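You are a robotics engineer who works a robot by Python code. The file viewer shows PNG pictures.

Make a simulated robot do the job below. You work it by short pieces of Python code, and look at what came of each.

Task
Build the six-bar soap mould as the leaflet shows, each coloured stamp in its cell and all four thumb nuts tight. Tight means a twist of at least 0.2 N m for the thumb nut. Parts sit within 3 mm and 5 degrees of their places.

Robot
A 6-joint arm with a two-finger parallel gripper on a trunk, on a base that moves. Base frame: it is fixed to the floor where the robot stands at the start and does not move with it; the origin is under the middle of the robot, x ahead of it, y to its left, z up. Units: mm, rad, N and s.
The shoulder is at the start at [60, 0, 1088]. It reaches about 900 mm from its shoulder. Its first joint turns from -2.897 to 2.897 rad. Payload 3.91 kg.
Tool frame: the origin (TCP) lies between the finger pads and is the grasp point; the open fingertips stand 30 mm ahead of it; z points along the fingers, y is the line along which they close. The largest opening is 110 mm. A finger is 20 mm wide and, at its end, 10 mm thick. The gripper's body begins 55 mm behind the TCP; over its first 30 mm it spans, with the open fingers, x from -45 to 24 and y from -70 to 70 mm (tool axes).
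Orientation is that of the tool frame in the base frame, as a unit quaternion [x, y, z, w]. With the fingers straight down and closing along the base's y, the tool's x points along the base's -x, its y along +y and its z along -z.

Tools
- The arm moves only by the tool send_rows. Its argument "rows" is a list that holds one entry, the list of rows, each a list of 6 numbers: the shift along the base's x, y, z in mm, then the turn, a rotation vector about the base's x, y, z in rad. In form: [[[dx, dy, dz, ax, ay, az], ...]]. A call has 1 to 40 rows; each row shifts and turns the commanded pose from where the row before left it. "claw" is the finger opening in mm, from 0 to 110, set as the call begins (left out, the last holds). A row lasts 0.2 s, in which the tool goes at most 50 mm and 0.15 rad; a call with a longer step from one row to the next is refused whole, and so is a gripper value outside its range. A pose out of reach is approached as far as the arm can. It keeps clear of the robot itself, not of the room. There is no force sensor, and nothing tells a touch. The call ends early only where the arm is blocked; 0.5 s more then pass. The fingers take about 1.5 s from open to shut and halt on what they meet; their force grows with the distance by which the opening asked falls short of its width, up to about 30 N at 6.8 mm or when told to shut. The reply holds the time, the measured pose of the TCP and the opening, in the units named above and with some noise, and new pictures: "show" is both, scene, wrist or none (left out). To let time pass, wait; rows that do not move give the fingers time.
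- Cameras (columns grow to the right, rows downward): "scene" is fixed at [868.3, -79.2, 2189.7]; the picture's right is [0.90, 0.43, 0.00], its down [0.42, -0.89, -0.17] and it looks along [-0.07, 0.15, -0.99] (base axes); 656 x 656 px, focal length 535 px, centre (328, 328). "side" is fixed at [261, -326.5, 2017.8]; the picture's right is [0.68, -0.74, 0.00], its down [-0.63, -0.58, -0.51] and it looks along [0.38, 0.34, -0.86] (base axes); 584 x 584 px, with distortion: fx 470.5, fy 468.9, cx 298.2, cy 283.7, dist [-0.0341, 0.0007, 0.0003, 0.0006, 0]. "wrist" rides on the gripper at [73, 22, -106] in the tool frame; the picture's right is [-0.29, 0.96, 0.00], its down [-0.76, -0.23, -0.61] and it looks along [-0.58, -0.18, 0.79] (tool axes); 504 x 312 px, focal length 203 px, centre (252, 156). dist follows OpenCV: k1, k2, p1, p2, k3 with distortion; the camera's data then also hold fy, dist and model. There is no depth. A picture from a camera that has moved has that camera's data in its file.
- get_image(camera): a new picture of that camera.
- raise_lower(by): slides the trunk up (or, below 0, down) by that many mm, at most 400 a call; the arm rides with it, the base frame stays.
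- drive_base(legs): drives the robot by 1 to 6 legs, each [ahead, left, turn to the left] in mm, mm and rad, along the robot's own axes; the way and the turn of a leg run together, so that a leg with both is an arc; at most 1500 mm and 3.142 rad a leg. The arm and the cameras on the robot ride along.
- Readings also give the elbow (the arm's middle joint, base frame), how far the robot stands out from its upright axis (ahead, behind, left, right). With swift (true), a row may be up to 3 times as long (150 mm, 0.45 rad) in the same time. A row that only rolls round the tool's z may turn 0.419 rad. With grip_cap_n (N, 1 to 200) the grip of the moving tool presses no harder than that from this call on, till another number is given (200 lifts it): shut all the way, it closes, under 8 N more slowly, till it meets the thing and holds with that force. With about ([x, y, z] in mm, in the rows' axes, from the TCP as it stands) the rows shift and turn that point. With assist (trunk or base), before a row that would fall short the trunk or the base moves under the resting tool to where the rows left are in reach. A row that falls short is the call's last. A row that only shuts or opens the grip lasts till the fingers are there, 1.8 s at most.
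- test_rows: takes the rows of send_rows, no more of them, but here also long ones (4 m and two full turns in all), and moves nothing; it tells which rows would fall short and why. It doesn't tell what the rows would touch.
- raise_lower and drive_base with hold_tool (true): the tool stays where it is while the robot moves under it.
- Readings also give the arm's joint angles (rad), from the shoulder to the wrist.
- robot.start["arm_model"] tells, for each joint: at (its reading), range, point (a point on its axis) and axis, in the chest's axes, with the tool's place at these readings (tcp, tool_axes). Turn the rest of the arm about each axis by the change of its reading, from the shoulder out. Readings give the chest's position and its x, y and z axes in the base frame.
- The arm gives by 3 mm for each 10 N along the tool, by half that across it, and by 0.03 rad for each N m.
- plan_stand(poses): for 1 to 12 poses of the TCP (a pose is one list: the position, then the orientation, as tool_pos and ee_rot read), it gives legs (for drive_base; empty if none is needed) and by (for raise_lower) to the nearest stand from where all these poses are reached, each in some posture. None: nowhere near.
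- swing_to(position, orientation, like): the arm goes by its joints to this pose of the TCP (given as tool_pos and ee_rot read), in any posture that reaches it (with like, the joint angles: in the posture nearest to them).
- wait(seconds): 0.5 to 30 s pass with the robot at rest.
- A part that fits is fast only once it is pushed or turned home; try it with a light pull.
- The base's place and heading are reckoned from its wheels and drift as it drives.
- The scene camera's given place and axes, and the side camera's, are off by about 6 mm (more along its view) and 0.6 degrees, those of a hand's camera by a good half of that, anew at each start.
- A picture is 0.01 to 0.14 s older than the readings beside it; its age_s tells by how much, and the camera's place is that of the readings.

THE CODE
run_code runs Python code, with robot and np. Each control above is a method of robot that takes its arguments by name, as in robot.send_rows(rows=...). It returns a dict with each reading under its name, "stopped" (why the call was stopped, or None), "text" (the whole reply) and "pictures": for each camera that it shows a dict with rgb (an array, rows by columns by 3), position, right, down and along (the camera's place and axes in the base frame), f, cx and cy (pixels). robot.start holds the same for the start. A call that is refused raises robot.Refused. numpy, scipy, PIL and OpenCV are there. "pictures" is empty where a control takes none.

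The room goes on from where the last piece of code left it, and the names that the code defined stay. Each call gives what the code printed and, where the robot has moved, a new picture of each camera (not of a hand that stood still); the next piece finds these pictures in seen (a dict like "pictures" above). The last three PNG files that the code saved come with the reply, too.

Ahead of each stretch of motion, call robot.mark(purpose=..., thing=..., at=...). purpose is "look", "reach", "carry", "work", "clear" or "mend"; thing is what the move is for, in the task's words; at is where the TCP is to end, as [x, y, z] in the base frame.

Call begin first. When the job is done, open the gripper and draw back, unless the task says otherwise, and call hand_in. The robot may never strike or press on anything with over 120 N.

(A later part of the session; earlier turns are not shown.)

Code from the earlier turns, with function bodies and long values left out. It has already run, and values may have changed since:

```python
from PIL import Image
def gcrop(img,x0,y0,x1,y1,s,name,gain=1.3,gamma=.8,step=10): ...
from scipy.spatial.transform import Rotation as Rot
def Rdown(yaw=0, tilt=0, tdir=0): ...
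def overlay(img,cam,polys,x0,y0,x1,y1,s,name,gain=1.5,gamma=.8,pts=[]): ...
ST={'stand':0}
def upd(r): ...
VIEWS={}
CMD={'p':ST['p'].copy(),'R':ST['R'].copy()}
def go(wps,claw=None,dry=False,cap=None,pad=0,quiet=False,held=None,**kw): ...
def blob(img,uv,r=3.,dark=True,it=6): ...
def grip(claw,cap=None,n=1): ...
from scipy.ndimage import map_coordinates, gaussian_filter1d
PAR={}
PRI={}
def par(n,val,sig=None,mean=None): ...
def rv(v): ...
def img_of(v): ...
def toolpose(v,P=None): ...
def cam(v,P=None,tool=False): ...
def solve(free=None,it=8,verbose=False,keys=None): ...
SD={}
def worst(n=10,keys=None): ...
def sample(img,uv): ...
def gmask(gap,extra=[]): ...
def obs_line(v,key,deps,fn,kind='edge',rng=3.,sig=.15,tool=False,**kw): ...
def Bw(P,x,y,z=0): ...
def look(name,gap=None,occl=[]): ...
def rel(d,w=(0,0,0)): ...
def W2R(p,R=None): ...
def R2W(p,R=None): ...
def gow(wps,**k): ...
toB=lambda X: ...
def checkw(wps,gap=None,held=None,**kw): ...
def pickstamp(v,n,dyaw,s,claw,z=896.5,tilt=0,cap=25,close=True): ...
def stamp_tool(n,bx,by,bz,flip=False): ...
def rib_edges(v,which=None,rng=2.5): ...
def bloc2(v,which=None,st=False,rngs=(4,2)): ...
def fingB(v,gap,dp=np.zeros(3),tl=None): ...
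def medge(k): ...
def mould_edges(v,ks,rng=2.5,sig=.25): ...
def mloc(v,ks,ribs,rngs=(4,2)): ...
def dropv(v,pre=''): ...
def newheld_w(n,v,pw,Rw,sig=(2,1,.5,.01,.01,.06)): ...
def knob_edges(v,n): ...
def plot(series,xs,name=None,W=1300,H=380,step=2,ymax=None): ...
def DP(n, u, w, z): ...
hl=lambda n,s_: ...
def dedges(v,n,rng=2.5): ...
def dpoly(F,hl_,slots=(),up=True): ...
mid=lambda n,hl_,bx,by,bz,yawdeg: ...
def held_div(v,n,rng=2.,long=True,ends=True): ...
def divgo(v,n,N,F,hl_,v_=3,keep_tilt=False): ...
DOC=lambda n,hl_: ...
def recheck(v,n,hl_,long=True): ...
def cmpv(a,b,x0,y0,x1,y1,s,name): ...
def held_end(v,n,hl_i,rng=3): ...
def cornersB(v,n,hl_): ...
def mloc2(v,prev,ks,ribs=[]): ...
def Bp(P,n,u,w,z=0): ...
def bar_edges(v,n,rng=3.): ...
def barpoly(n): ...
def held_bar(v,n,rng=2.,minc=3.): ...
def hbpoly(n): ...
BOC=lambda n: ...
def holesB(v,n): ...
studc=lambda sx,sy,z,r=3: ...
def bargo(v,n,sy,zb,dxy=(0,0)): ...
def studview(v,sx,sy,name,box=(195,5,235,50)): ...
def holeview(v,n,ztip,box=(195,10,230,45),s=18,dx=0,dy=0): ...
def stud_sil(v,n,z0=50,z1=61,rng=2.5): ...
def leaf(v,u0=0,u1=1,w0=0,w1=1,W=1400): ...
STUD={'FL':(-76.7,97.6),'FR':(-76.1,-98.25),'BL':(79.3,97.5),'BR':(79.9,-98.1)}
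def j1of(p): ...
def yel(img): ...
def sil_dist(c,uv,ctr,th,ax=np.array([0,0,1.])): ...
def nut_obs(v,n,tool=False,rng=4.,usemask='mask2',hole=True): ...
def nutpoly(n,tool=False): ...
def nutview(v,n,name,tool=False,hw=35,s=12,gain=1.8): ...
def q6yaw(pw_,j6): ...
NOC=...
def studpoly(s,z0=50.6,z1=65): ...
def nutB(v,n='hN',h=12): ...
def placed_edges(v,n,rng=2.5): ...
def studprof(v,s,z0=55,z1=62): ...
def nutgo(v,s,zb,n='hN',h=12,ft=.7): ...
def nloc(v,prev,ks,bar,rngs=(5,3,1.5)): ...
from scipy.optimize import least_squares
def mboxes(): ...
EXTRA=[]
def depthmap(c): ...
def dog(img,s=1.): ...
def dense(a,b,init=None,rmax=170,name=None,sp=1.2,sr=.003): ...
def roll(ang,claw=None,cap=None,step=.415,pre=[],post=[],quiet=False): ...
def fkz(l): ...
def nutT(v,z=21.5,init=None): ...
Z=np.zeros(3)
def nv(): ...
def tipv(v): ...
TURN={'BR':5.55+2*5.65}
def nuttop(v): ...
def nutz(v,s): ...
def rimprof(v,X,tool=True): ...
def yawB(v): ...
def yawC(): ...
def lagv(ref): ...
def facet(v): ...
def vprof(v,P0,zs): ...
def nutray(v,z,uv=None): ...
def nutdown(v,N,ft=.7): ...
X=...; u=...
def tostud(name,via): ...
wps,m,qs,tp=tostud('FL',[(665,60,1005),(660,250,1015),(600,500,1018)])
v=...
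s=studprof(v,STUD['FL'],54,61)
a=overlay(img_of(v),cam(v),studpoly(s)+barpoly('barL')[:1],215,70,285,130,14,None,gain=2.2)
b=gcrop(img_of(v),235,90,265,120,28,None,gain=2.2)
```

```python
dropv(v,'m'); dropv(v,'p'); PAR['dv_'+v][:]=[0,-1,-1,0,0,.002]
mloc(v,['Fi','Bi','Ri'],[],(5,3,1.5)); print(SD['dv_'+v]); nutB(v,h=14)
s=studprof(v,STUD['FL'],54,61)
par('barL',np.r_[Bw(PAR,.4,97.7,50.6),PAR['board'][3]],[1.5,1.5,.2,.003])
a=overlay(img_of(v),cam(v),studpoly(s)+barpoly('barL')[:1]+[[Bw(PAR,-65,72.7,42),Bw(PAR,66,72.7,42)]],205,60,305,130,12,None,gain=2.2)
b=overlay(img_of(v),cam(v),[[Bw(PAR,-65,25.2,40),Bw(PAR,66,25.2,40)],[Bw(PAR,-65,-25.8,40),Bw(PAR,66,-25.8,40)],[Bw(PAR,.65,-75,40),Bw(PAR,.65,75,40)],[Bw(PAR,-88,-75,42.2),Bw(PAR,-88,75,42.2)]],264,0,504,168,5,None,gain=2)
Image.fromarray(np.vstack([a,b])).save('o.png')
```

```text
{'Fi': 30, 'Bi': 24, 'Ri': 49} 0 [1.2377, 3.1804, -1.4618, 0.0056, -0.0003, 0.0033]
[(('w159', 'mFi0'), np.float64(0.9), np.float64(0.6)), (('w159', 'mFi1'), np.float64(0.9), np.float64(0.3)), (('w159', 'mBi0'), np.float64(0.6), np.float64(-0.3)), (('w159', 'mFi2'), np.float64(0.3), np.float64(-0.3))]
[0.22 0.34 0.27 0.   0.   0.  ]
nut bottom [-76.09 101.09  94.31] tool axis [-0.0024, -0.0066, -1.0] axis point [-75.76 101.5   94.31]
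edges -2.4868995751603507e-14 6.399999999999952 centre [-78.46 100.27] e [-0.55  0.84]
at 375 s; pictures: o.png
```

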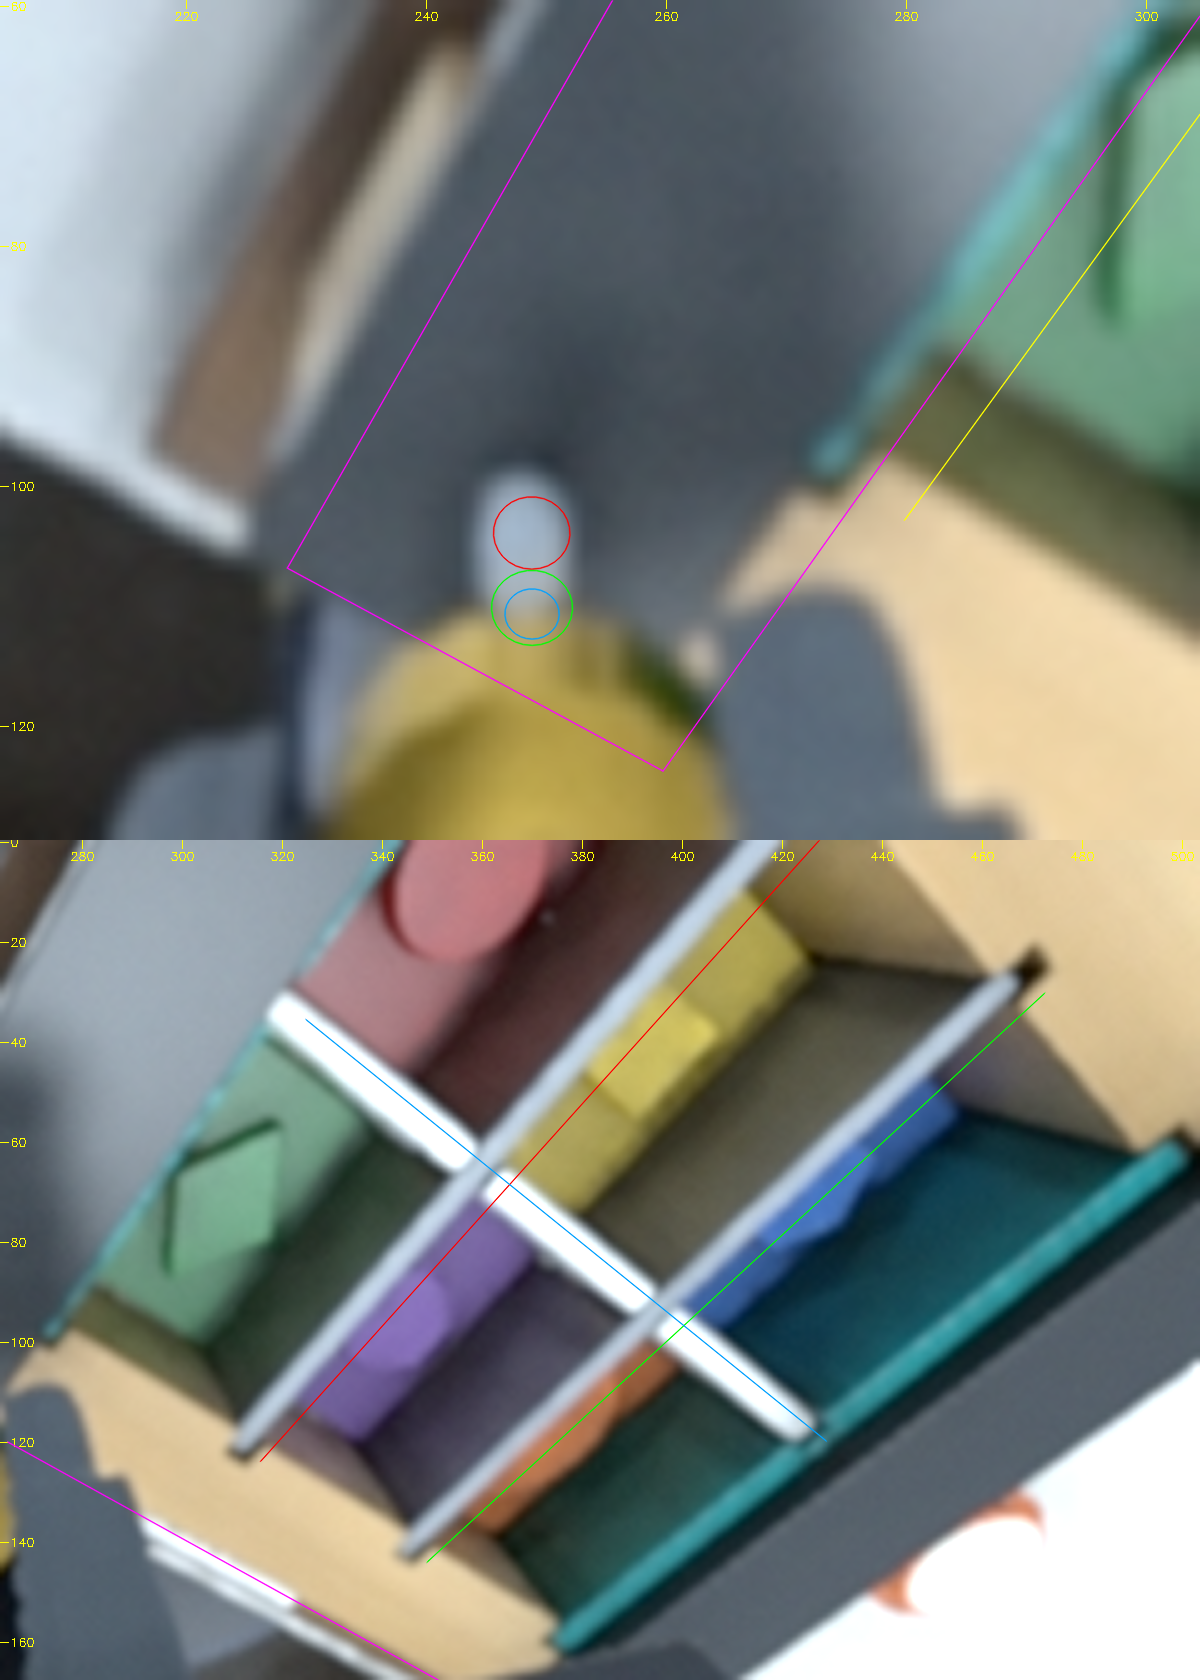

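```python
def divs(v,rng):
    n=0
    for j,(A,B) in enumerate((((-58,25.2),(-6,25.2)),((6,25.2),(58,25.2)),((-58,-25.8),(-6,-25.8)),((6,-25.8),(58,-25.8)),((.65,-70),(.65,-31)),((.65,-20),(.65,20)),((.65,31),(.65,70)))):
        n+=obs_line(v,'mdiv%d'%j,['board'],lambda P,A=A,B=B:(Bw(P,*A,40),Bw(P,*B,40)),'ridge',rng,.3)
    return n
def loc3(v,ks,init=(.5,-1,-1,0,0,.002),rngs=(3,2,1.5)):
    dropv(v,'m'); dropv(v,'p'); PAR['dv_'+v][:]=init; PRI['dv_'+v][1][:3]=1.2
    for r_ in rngs: o=mould_edges(v,ks,r_); n=divs(v,r_); solve(free=['dv_'+v])
    print(o,n,np.round(PAR['dv_'+v],4).tolist(),SD['dv_'+v][:3]); worst(4,lambda k:k[0]==v)
loc3(v,['Fi','Bi'],init=(1,-1.5,-1.5,0,0,.002)); nutB(v,h=14)
loc3(v,['Fi','Bi','Ri'],init=PAR['dv_'+v].copy(),rngs=(1.5,1.5)); nutB(v,h=14)
s=studprof(v,STUD['FL'],54,61)
a=overlay(img_of(v),cam(v),studpoly(s)+barpoly('barL')[:1]+[[Bw(PAR,-65,72.7,42),Bw(PAR,66,72.7,42)]],205,60,305,130,12,None,gain=2.2)
b=overlay(img_of(v),cam(v),[[Bw(PAR,-65,25.2,40),Bw(PAR,66,25.2,40)],[Bw(PAR,-65,-25.8,40),Bw(PAR,66,-25.8,40)],[Bw(PAR,.65,-75,40),Bw(PAR,.65,75,40)],[Bw(PAR,-88,-75,42.2),Bw(PAR,-88,75,42.2)]],264,0,504,168,5,None,gain=2)
Image.fromarray(np.vstack([a,b])).save('o.png')
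```

```text
{'Fi': 35, 'Bi': 25} 130 [2.502, -3.2469, -1.5163, 0.0009, 0.0055, -0.001] [0.2  0.23 0.29]
[(('w159', 'mdiv4'), np.float64(2.9), np.float64(-2.9)), (('w159', 'mdiv5'), np.float64(1.5), np.float64(-1.5)), (('w159', 'mdiv6'), np.float64(1.0), np.float64(-1.0)), (('w159', 'mBi1'), np.float64(0.9), np.float64(0.9))]
nut bottom [-75.    94.51  94.26] tool axis [-0.0082, -0.0113, -0.9999] axis point [-74.66  94.91  94.26]
{'Fi': 35, 'Bi': 25, 'Ri': 50} 129 [2.4986, -3.1995, -1.5497, 0.0003, 0.0055, -0.0011] [0.2  0.21 0.28]
[(('w159', 'mdiv4'), np.float64(3.0), np.float64(-3.0)), (('w159', 'mdiv5'), np.float64(1.6), np.float64(-1.6)), (('w159', 'mdiv6'), np.float64(1.0), np.float64(-1.0)), (('w159', 'mBi1'), np.float64(0.9), np.float64(0.9))]
nut bottom [-75.01  94.54  94.23] tool axis [-0.0082, -0.0118, -0.9999] axis point [-74.67  94.94  94.22]
edges -5.600000000000005 0.8999999999999719 centre [-75.57  95.54] e [-0.48  0.88]
at 375 s; pictures: o.png
```

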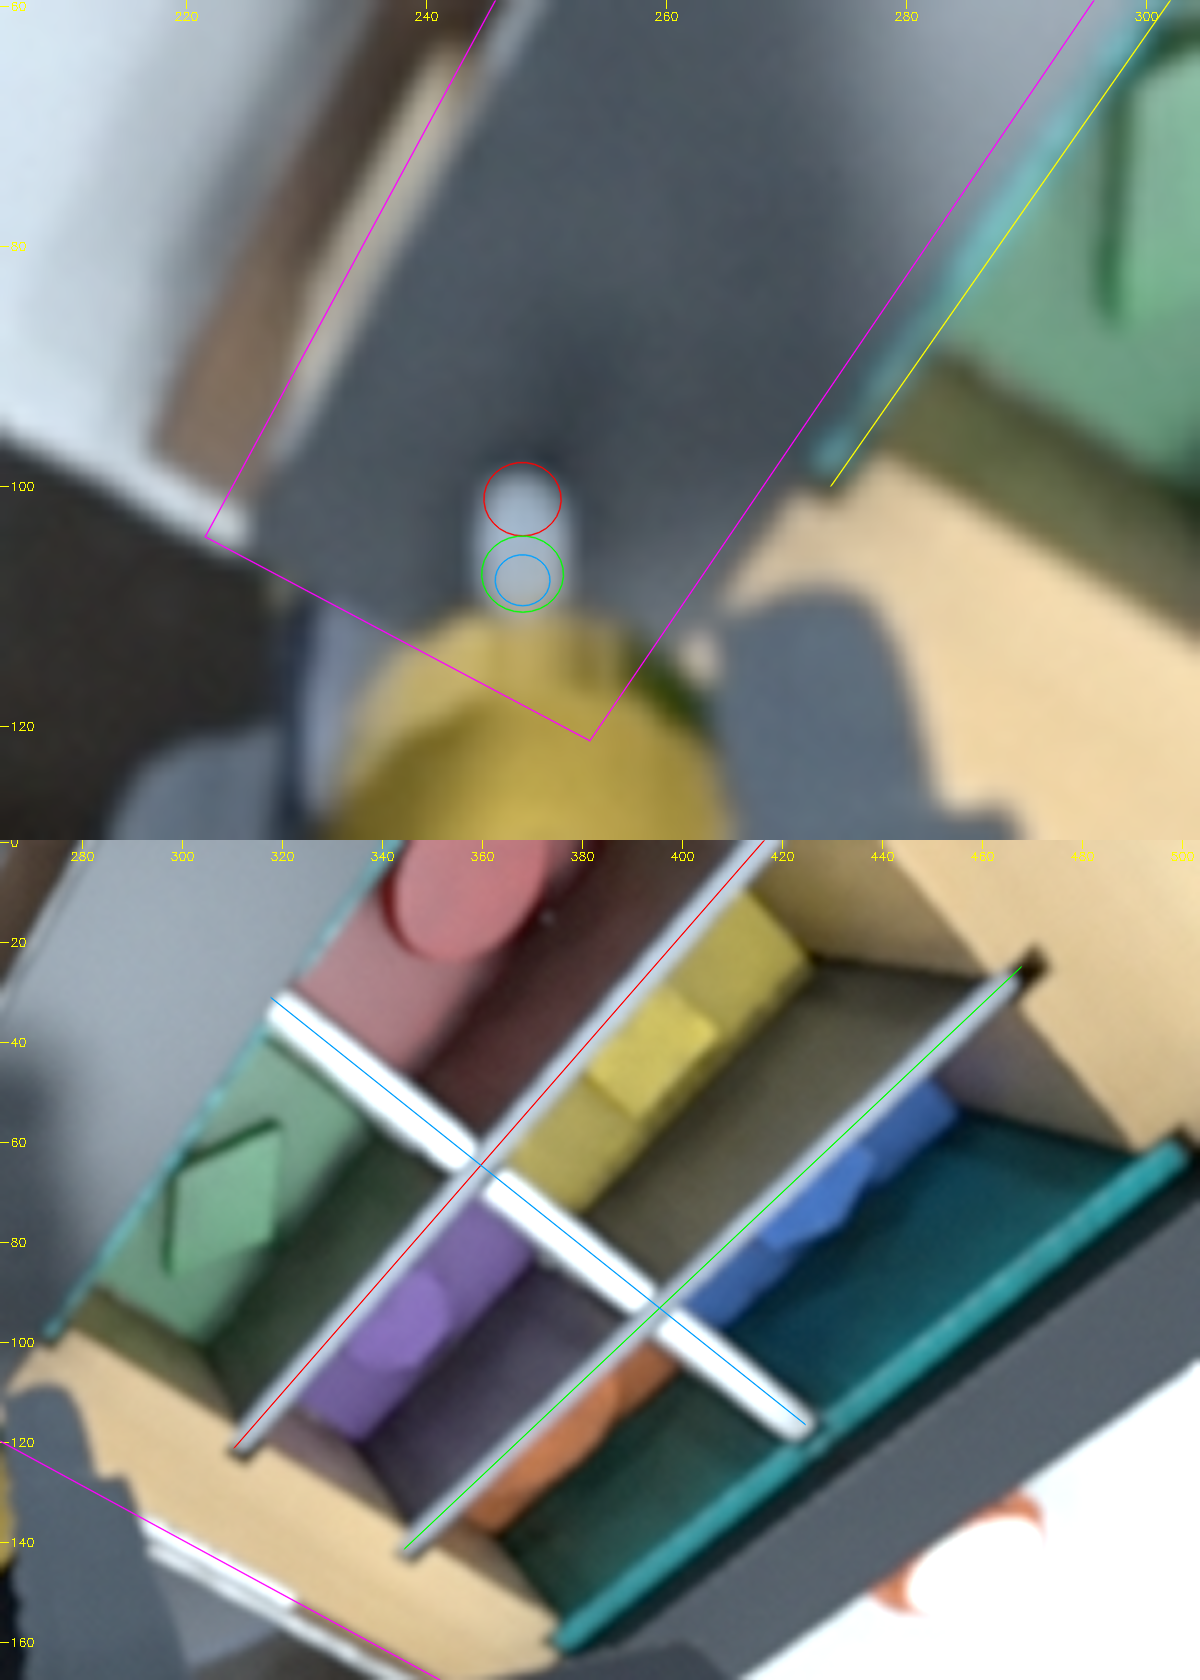

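```python
ref=v; SF=(-76.07,95.3)
p,R=nutgo(v,SF,68.5,h=14,ft=.5)
r=go([(p+[0,0,10],R),(p,R)],v=10,vend=3,blend=4)
v=nv(); look(v,occl=[NOC]); dense(ref,v,rmax=130,name='d.png'); o=nutB(v,h=14); print(o[:2]-SF)
```

```text
move [ -1.21   0.56 -25.72] turn [0.006, -0.004, 0.0]
t 376.4 pos [578.3, 571.1, 985.4] yaw -132.61 z-axis [0.0026, -0.001, -1.0] gap 24.8 stopped None q [-1.117, 0.67, 0.0, 1.693, -0.003, 0.777, -2.862] base [326.8, 199.6, -0.014] chest z 1148.3
  err [ 1.33  1.37 -0.46] [-0.0069, 0.0015, -0.0045]
n 8702 corr 0.953 [0.992, -3.0431, -1.8235, 0.001, 0.0074, -0.0007] sd [0.26 0.19 0.36]
nut bottom [-77.2   96.59  69.2 ] tool axis [-0.0044, -0.0015, -1.0] axis point [-76.87  96.99  69.19]
[-1.13  1.29]
at 376 s; pictures: scene, wrist, side, d.png
```

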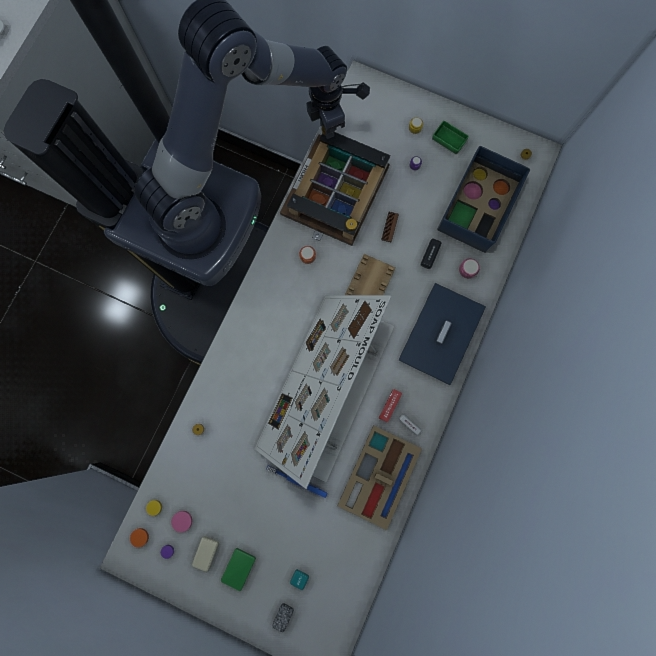

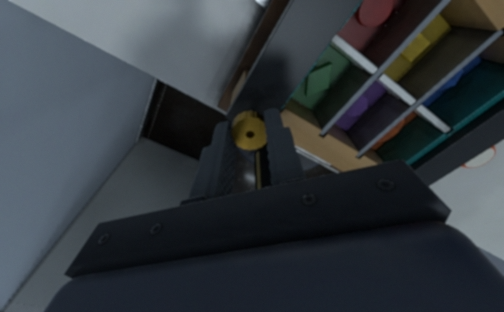

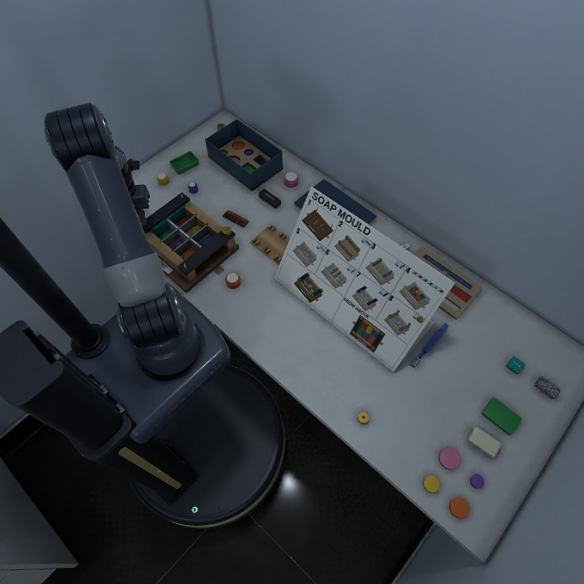

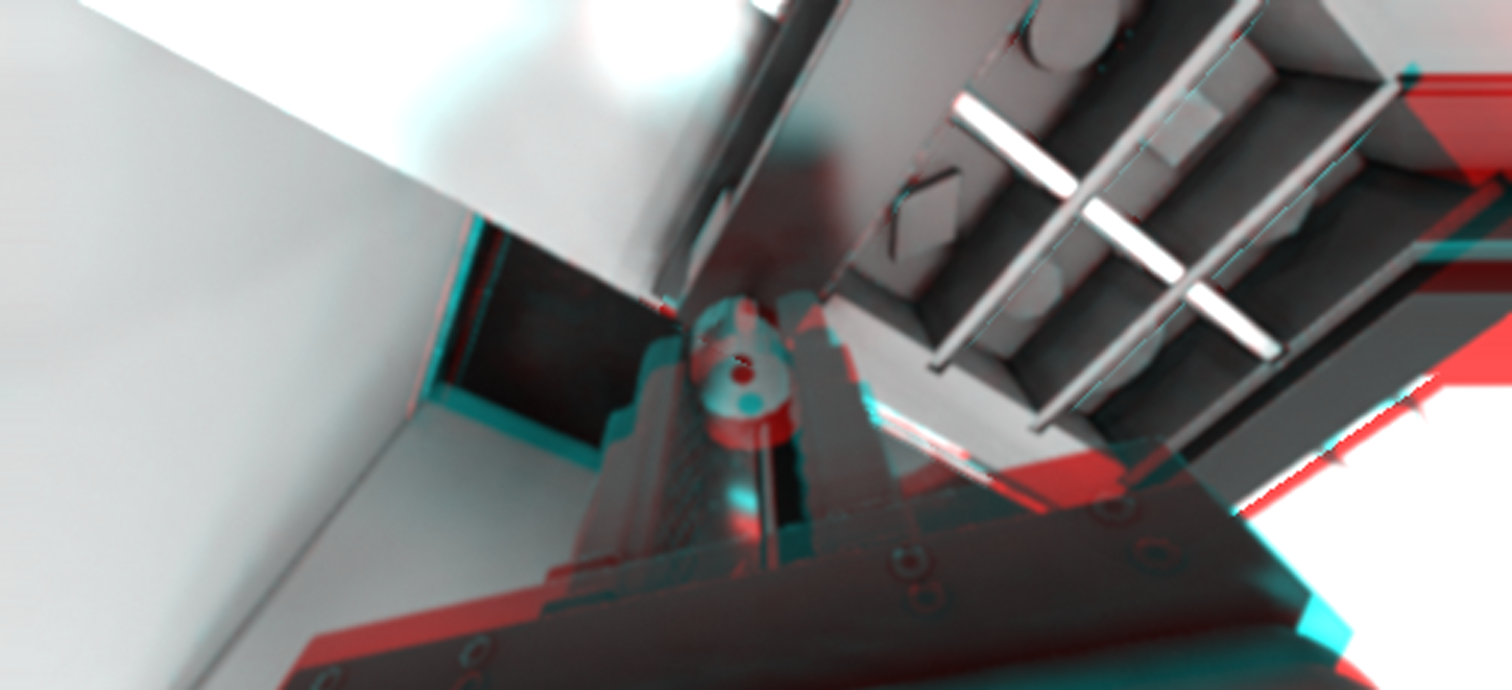

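```python
r=go([rel([0.85,-1.0,-1.2]),rel([0.85,-1.0,-3.0])],v=2.5,vend=2,blend=.5)
prev=v; v=nv(); look(v,occl=[NOC]); dense(prev,v,rmax=130); o=nutB(v,h=14); print(o[:2]-SF); ref2=prev
```

```text
t 377.1 pos [578.6, 570.1, 982.7] yaw -132.61 z-axis [0.0026, -0.001, -1.0] gap 24.8 stopped None q [-1.112, 0.679, 0.0, 1.695, -0.003, 0.77, -2.868] base [326.8, 199.6, -0.014] chest z 1148.3
  err [ 0.78  1.37 -0.16] [-0.0069, 0.0015, -0.0045]
n 9777 corr 0.985 [1.3926, -3.0398, -2.2195, 0.0015, 0.007, -0.0001] sd [0.23 0.17 0.32]
nut bottom [-75.8   95.61  66.23] tool axis [-0.0056, -0.0017, -1.0] axis point [-75.46  96.01  66.23]
[0.27 0.31]
at 377 s; pictures: scene, wrist, side
```

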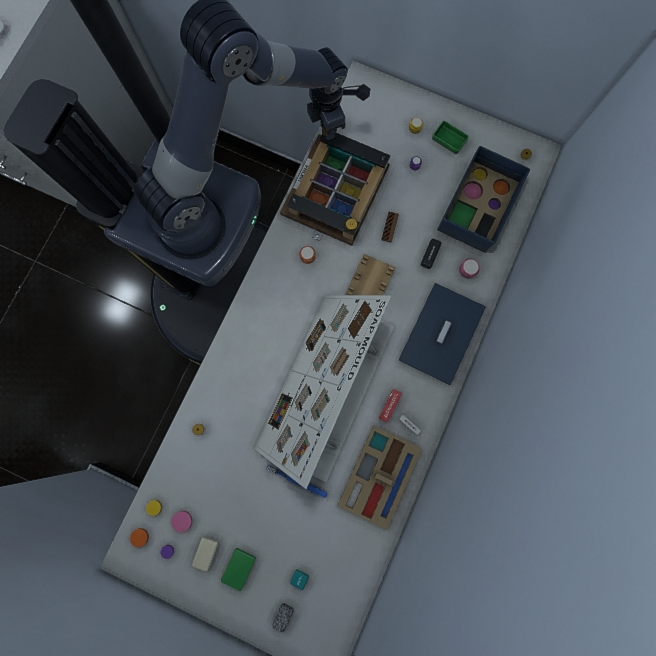

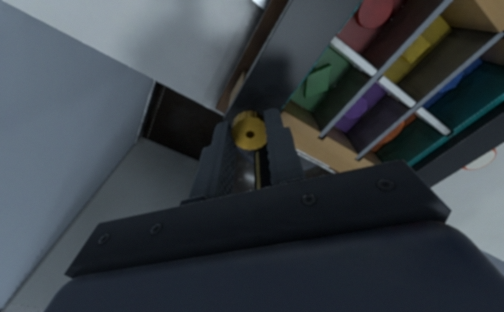

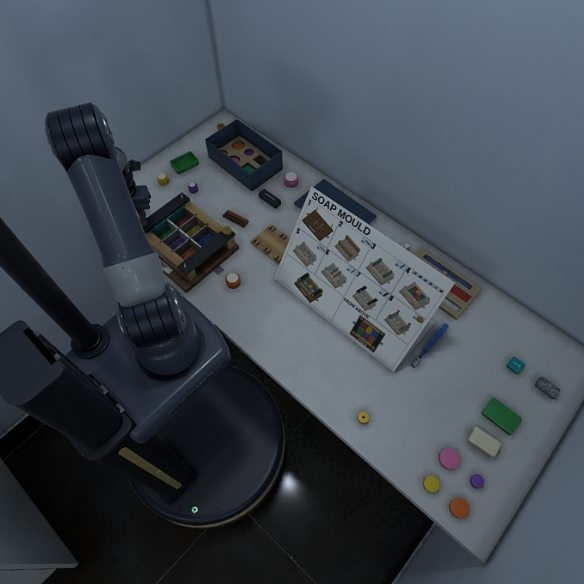

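```python
r=go([rel([-0.15,-0.15,-5.5])],v=3,vend=2); print(ST['r']['chest axes'][2])
prev=v; v=nv(); look(v,occl=[NOC]); dense(ref2,v,init=PAR['dv_'+prev],rmax=130); o=nutB(v,h=14); print(o[:2]-SF); ims=[prev,v]
if o[2]<61.8:
    r=go([rel([0,0,-8.2])],v=3.5,vend=1.5); print(ST['r']['chest axes'][2])
    prev=v; v=nv(); look(v,occl=[NOC]); dense(prev,v,rmax=130); o=nutB(v,h=14); print(o[:2]-SF); ims.append(v)
Image.fromarray(np.hstack([gcrop(img_of(x),215,85,285,160,8,None,gain=2) for x in ims])).save('c.png')
```

```text
t 377.9 pos [577.8, 570.5, 977.5] yaw -132.61 z-axis [0.0026, -0.001, -1.0] gap 24.8 stopped None q [-1.115, 0.688, 0.0, 1.696, -0.005, 0.756, -2.864] base [326.8, 199.6, -0.014] chest z 1148.3
  err [0.13 1.92 0.14] [-0.0069, 0.0015, -0.0045]
[0.0002, 0.0014, 1.0]
n 9659 corr 0.982 [1.1163, -2.8849, -2.0772, 0.0015, 0.0078, 0.0002] sd [0.23 0.16 0.32]
nut bottom [-76.77  95.69  61.62] tool axis [-0.0045, -0.0012, -1.0] axis point [-76.43  96.09  61.62]
[-0.7   0.39]
t 378.8 pos [578.4, 569.9, 973.2] yaw -132.61 z-axis [0.0008, -0.0018, -1.0] gap 24.8 stopped None q [-1.112, 0.702, 0.0, 1.698, -0.003, 0.742, -2.868] base [326.8, 199.7, -0.014] chest z 1148.5
  err [0.73 1.32 4.04] [-0.0077, 0.0033, -0.0045]
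[-0.0001, 0.0011, 1.0]
n 9919 corr 0.985 [0.6501, -2.8082, -1.1296, 0.0018, 0.0072, -0.0008] sd [0.21 0.15 0.31]
nut bottom [-76.38  95.17  55.92] tool axis [-0.0062, -0.001, -1.0] axis point [-76.04  95.57  55.92]
[-0.31 -0.13]
at 379 s; pictures: scene, wrist, side, c.png
```

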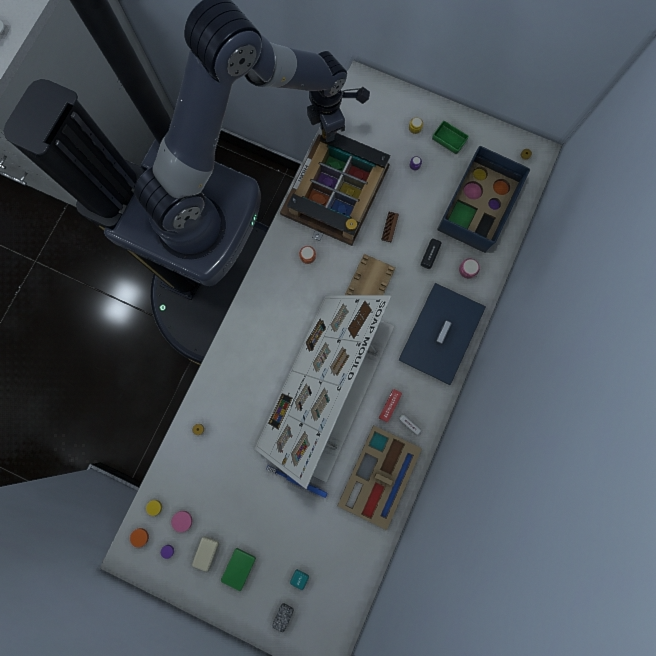

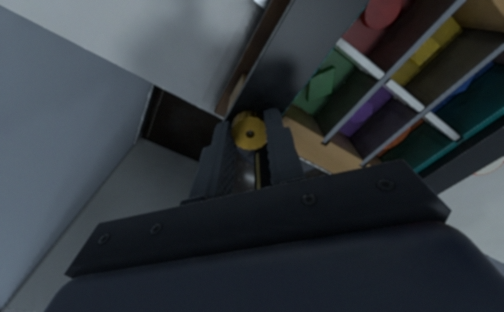

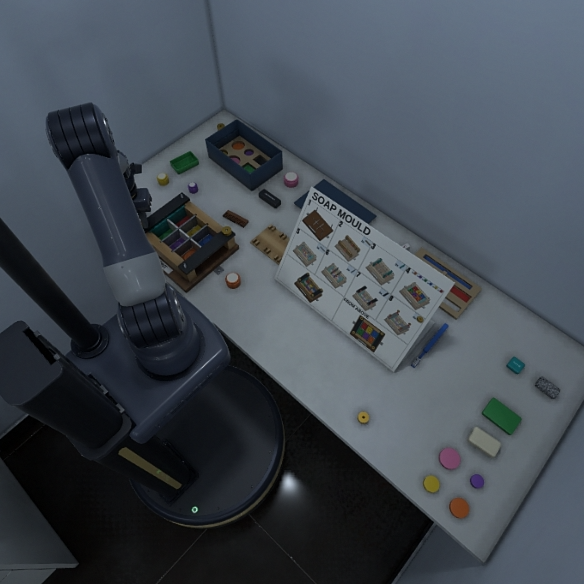

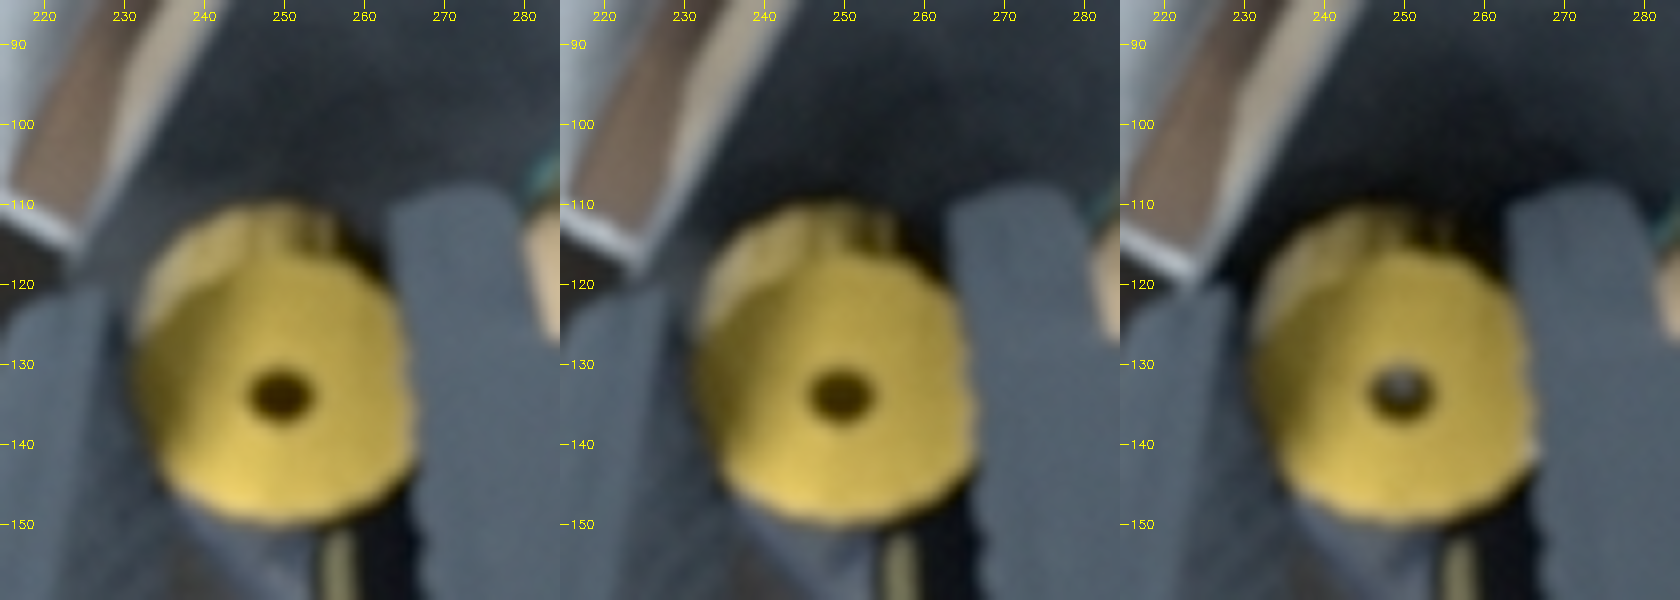

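```python
SF=tuple(o[:2]); ref3=v; TURN['FL']=0; ims=[]
def stroke(name,ang,back,ref,S_,post=[],first=False):
    r=roll(ang,claw=None if first else 0,pre=[] if first else [Z]); TURN[name]+=ang
    r=roll(-back,claw=33,pre=[Z],post=post,quiet=True)
    v=nv(); look(v,occl=[NOC]); dense(ref,v,rmax=130); P_,T_=nutz(v,S_); print(v,'top',P_,'in tool',T_,'facet',facet(v),'J6',ST['r']['joint angles'][6],'turned %.2f'%TURN[name]); return v,P_,T_
robot.mark(purpose='work',thing='second thumb nut',at=list(CMD['p']))
for i in range(3):
    v,P_,T_=stroke('FL',5.76,5.76,ref3,SF,first=i==0); ims.append(v)
    if np.hypot(T_[0],T_[1])>1.8: break
Image.fromarray(np.hstack([gcrop(img_of(x),215,85,285,160,8,None,gain=2) for x in ims])).save('c.png')
```

```text
t 382.2 pos [577.5, 569.8, 971.1] gap 24.8 q [-1.117, 0.703, 0.0, 1.7, -0.012, 0.738, 2.896] err [-0.17  1.22  1.94] [-0.0109, -0.0025, 0.0006] chest 1148.4 [0.0, 0.0012] [0.0, -5.934]
n 9920 corr 0.983 [0.6805, -3.0147, -1.3116, 0.0014, 0.0082, 0.0008] sd [0.21 0.15 0.3 ]
w164 top [-76.31  95.07  68.76] in tool [-0.93  0.4  19.46] facet (np.float64(0.085), np.float64(0.6)) J6 -2.876 turned 5.76
t 390.4 pos [578.0, 569.5, 968.2] gap 25.0 q [-1.115, 0.707, 0.0, 1.703, -0.009, 0.728, 2.902] err [ 0.33  0.92 -0.96] [-0.0109, -0.0024, -0.005] chest 1148.3 [0.0005, 0.0018] [0.0, -5.934]
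n 9930 corr 0.986 [0.6582, -3.1102, -1.4696, 0.0021, 0.0078, -0.0005] sd [0.21 0.14 0.3 ]
w165 top [-76.19  94.86  70.8 ] in tool [-0.02  0.52 17.13] facet (np.float64(0.027), np.float64(-8.0)) J6 -2.868 turned 11.52
t 398.8 pos [576.0, 569.8, 967.9] gap 24.7 q [-1.117, 0.71, 0.0, 1.698, -0.012, 0.738, 2.906] err [-1.67  1.22 -1.26] [-0.0149, -0.0006, -0.0094] chest 1148.3 [0.0003, 0.0013] [0.0, -5.934]
n 9947 corr 0.987 [0.5792, -3.0595, -1.3421, 0.002, 0.0075, -0.0015] sd [0.21 0.14 0.3 ]
w166 top [-76.19  94.88  69.94] in tool [-0.03  0.68 18.29] facet (np.float64(0.022), np.float64(-7.0)) J6 -2.869 turned 17.28
at 403 s; pictures: scene, wrist, side, c.png
```

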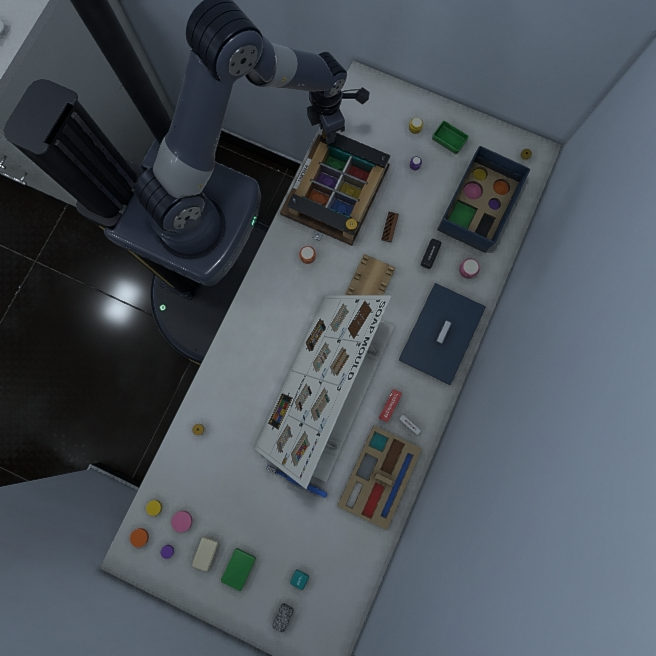

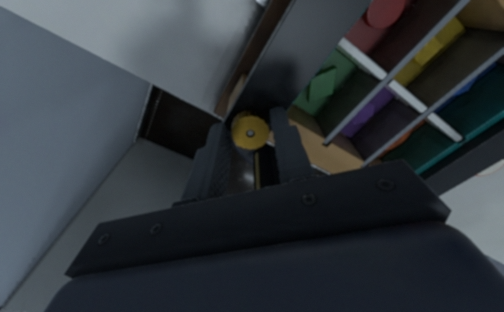

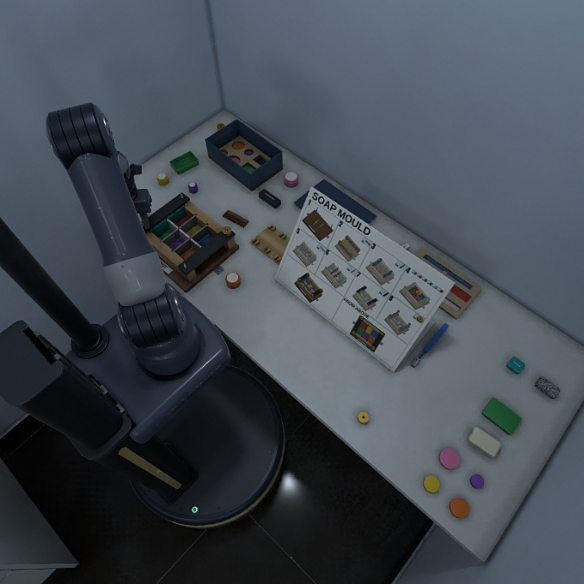

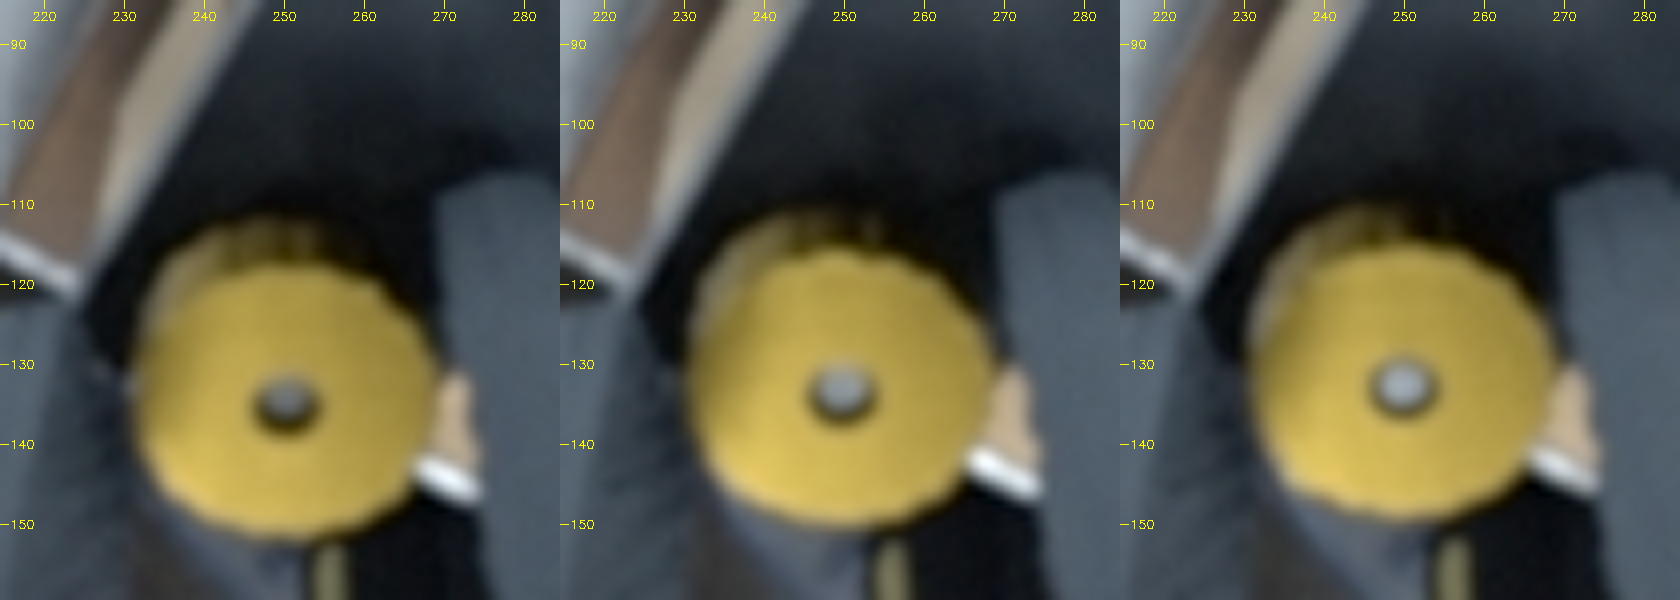

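```python
def nutz2(v,s):
    c=cam(v); img=img_of(v); pt,Rt=toolpose(v); m=gmask(VIEWS[v]['gap']); o=toB(c.p); d=o[:2]-s; d/=np.linalg.norm(d); e=np.array([-d[1],d[0]])
    x=np.array([0.,toB(pt)[2]-20.5])
    for it,rng in enumerate((3.,1.5,1.)):
        C=np.r_[np.array(s)+e*x[0],x[1]]; pts=[]; rr=np.arange(13-rng-1.5,13+rng+1.5,.05)
        for a in np.radians(np.arange(-85,86,4.)):
            w=-d*np.cos(a)+e*np.sin(a); U=c.proj(np.array([Bw(PAR,*(C[:2]+w*q),C[2]) for q in rr])); ue=U[len(U)//2]
            if m[int(ue[1]),int(ue[0])]: continue
            pr=sample(img,U); pr=pr[:,0]+pr[:,1]-2*pr[:,2]; g=-gaussian_filter1d(pr,8,order=1); i=np.argmax(np.where(abs(rr-13)<=rng,g,-9)); pts.append(U[i])
        pts=np.array(pts); f=lambda x:sil_dist(c,pts,Bw(PAR,*(np.array(s)+e*x[0]),x[1]),0)-13.1
        x=least_squares(f,x,loss='soft_l1',f_scale=.2).x
    P_=np.r_[np.array(s)+e*x[0],x[1]]; return P_,Rt.T@(Bw(PAR,*P_)-pt)
for x in('w144','w145','w146','w147','w148','w149','w153'): print(x,nutz2(x,np.array((77.8,-98.6))))
for x in('w163','w164','w165','w166'): print(x,nutz2(x,np.array(SF)))
def lag(ref,rmax=170):
    v=nv(); look(v,occl=[NOC]); dense(ref,v,rmax=rmax,sr=.01); d=(yawB(v)-yawC()-PAR['st%d'%ST['stand']][2]+np.pi)%(2*np.pi)-np.pi; print(v,'lag by picture %.4f'%d,'gap',ST['gap'],'J6',ST['r']['joint angles'][6]); return v,d
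r=roll(5.76,claw=0,pre=[Z]); TURN['FL']+=5.76
v,d=lag('w166'); print(nutz2(v,np.array(SF))); gcrop(img_of(v),215,85,285,160,8,'c.png',gain=2)
```

```text
w144 (array([ 77.76, -98.89,  71.01]), array([ 0.3 , -0.79, 20.92]))
w145 (array([ 77.74, -98.99,  70.18]), array([-0.21,  0.07, 18.97]))
w146 (array([ 77.74, -99.  ,  69.14]), array([ 0.47,  0.66, 19.5 ]))
w147 (array([ 77.75, -98.96,  68.23]), array([-0.08,  0.53, 20.5 ]))
w148 (array([ 77.75, -98.97,  68.04]), array([ 0.71,  0.49, 19.91]))
w149 (array([ 77.76, -98.89,  68.01]), array([-0.05,  0.4 , 19.  ]))
w153 (array([ 77.85, -98.44,  68.31]), array([-0.07,  1.45, 19.11]))
w163 (array([-76.14,  94.77,  70.23]), array([-0.73,  0.41, 20.99]))
w164 (array([-76.27,  95.  ,  69.31]), array([-0.96,  0.47, 18.91]))
w165 (array([-76.38,  95.19,  68.43]), array([ 0.1 ,  0.16, 19.5 ]))
w166 (array([-76.39,  95.2 ,  67.66]), array([ 0.1 ,  0.31, 20.56]))
t 407.1 pos [576.0, 569.7, 967.8] gap 25.0 q [-1.117, 0.709, 0.0, 1.7, -0.014, 0.735, 2.904] err [-1.67  1.12 -1.36] [-0.0152, -0.0034, -0.0038] chest 1148.3 [0.0003, 0.0013] [0.0, -5.934]
n 10223 corr 0.637 [1.1122, -3.7148, -2.9426, 0.0093, 0.0057, 0.0006] sd [0.41 0.28 0.58]
w167 lag by picture -0.0014 gap 25.0 J6 2.904
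(array([-75.4 ,  94.61,  65.65]), array([ 1.28,  0.44, 21.29]))
at 407 s; pictures: scene, wrist, side, c.png
```

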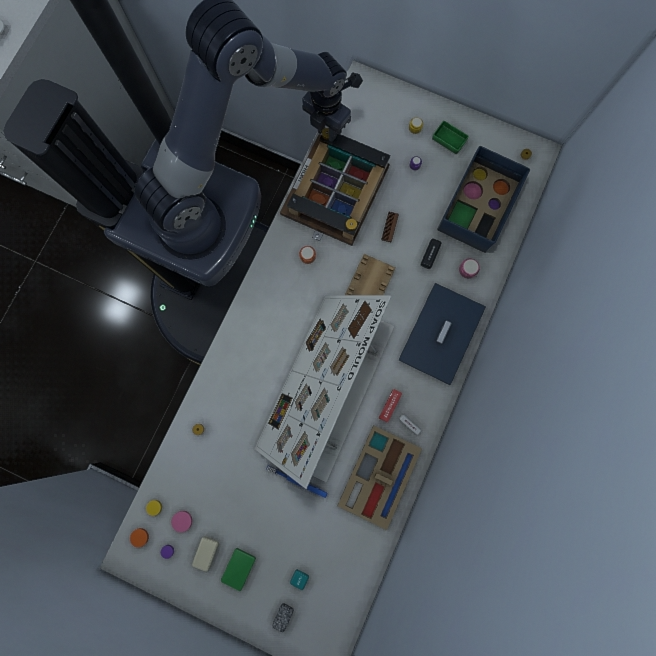

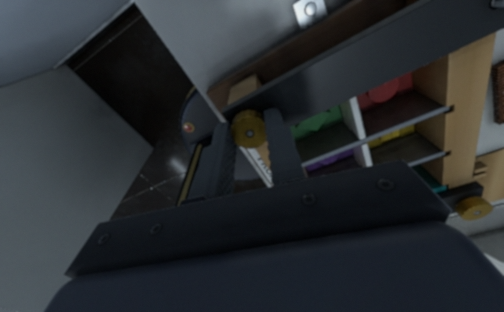

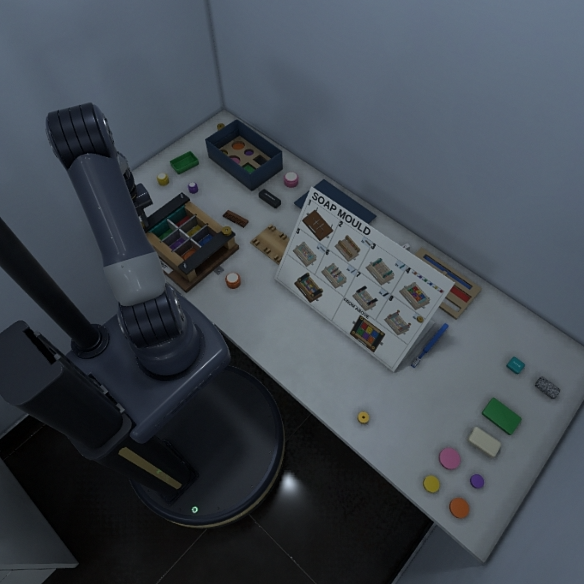

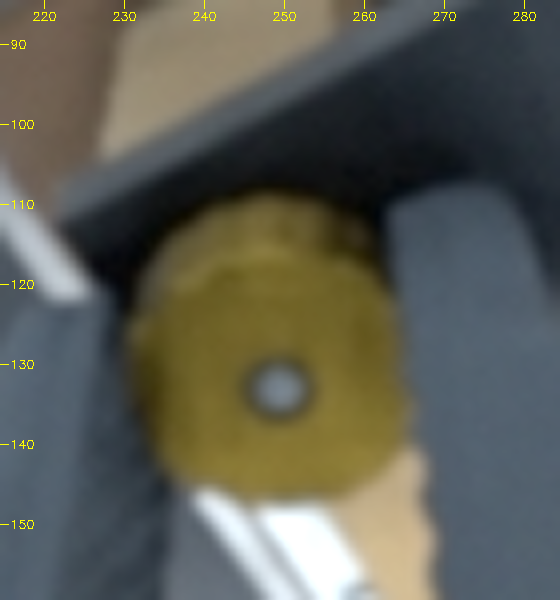

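```python
def rollrows(steps,claw=None,pre=[]):
    ax=CMD['R'][:,2]; rows=[[0.]*6 for x in pre]+[[0.,0.,0.]+[float(x) for x in ax*a] for a in steps]; k={} if claw is None else {'claw':claw}
    r=upd(robot.send_rows(rows=[rows],**k))
    if r['stopped']: print('STOPPED',r['text']); return r
    CMD['R']=rv(ax*sum(steps))@CMD['R']
    print('t',r['clock'],'gap',r['finger_gap'],'q',r['joint angles'],'err',ST['p']-CMD['p'],np.round(Rot.from_matrix(ST['R']@CMD['R'].T).as_rotvec(),4).tolist()); return r
r=roll(-1.25,claw=33,pre=[Z])
v0=nv(); look(v0,occl=[NOC]); print(facet(v0))
r=rollrows([.25,.3,.25,.17,.1,.06,.04,.03],claw=0,pre=[Z]); TURN['FL']+=1.2
v=nv(); look(v,occl=[NOC]); dense('w167',v,sr=.01); print(v,(yawB(v)-yawC()-PAR['st4'][2]+np.pi)%(2*np.pi)-np.pi)
```

```text
t 408.7 pos [578.3, 570.0, 967.5] gap 32.9 q [-1.115, 0.703, 0.0, 1.71, -0.01, 0.716, 1.644] err [ 0.63  1.42 -1.66] [0.0011, -0.0082, 0.0027] chest 1148.3 [0.0002, 0.0014] [1.222, -4.538]
(np.float64(0.049), np.float64(5.6))
t 411.8 gap 24.8 q [-1.117, 0.707, 0.0, 1.703, -0.01, 0.728, 2.848] err [-1.47  0.12 -2.06] [-0.0079, -0.0028, -0.0025]
n 11699 corr 0.980 [1.8164, -5.1375, -1.6106, 0.008, 0.0061, 0.0024] sd [0.29 0.21 0.41]
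w169 0.000182162283644427
at 412 s; pictures: scene, wrist, side
```

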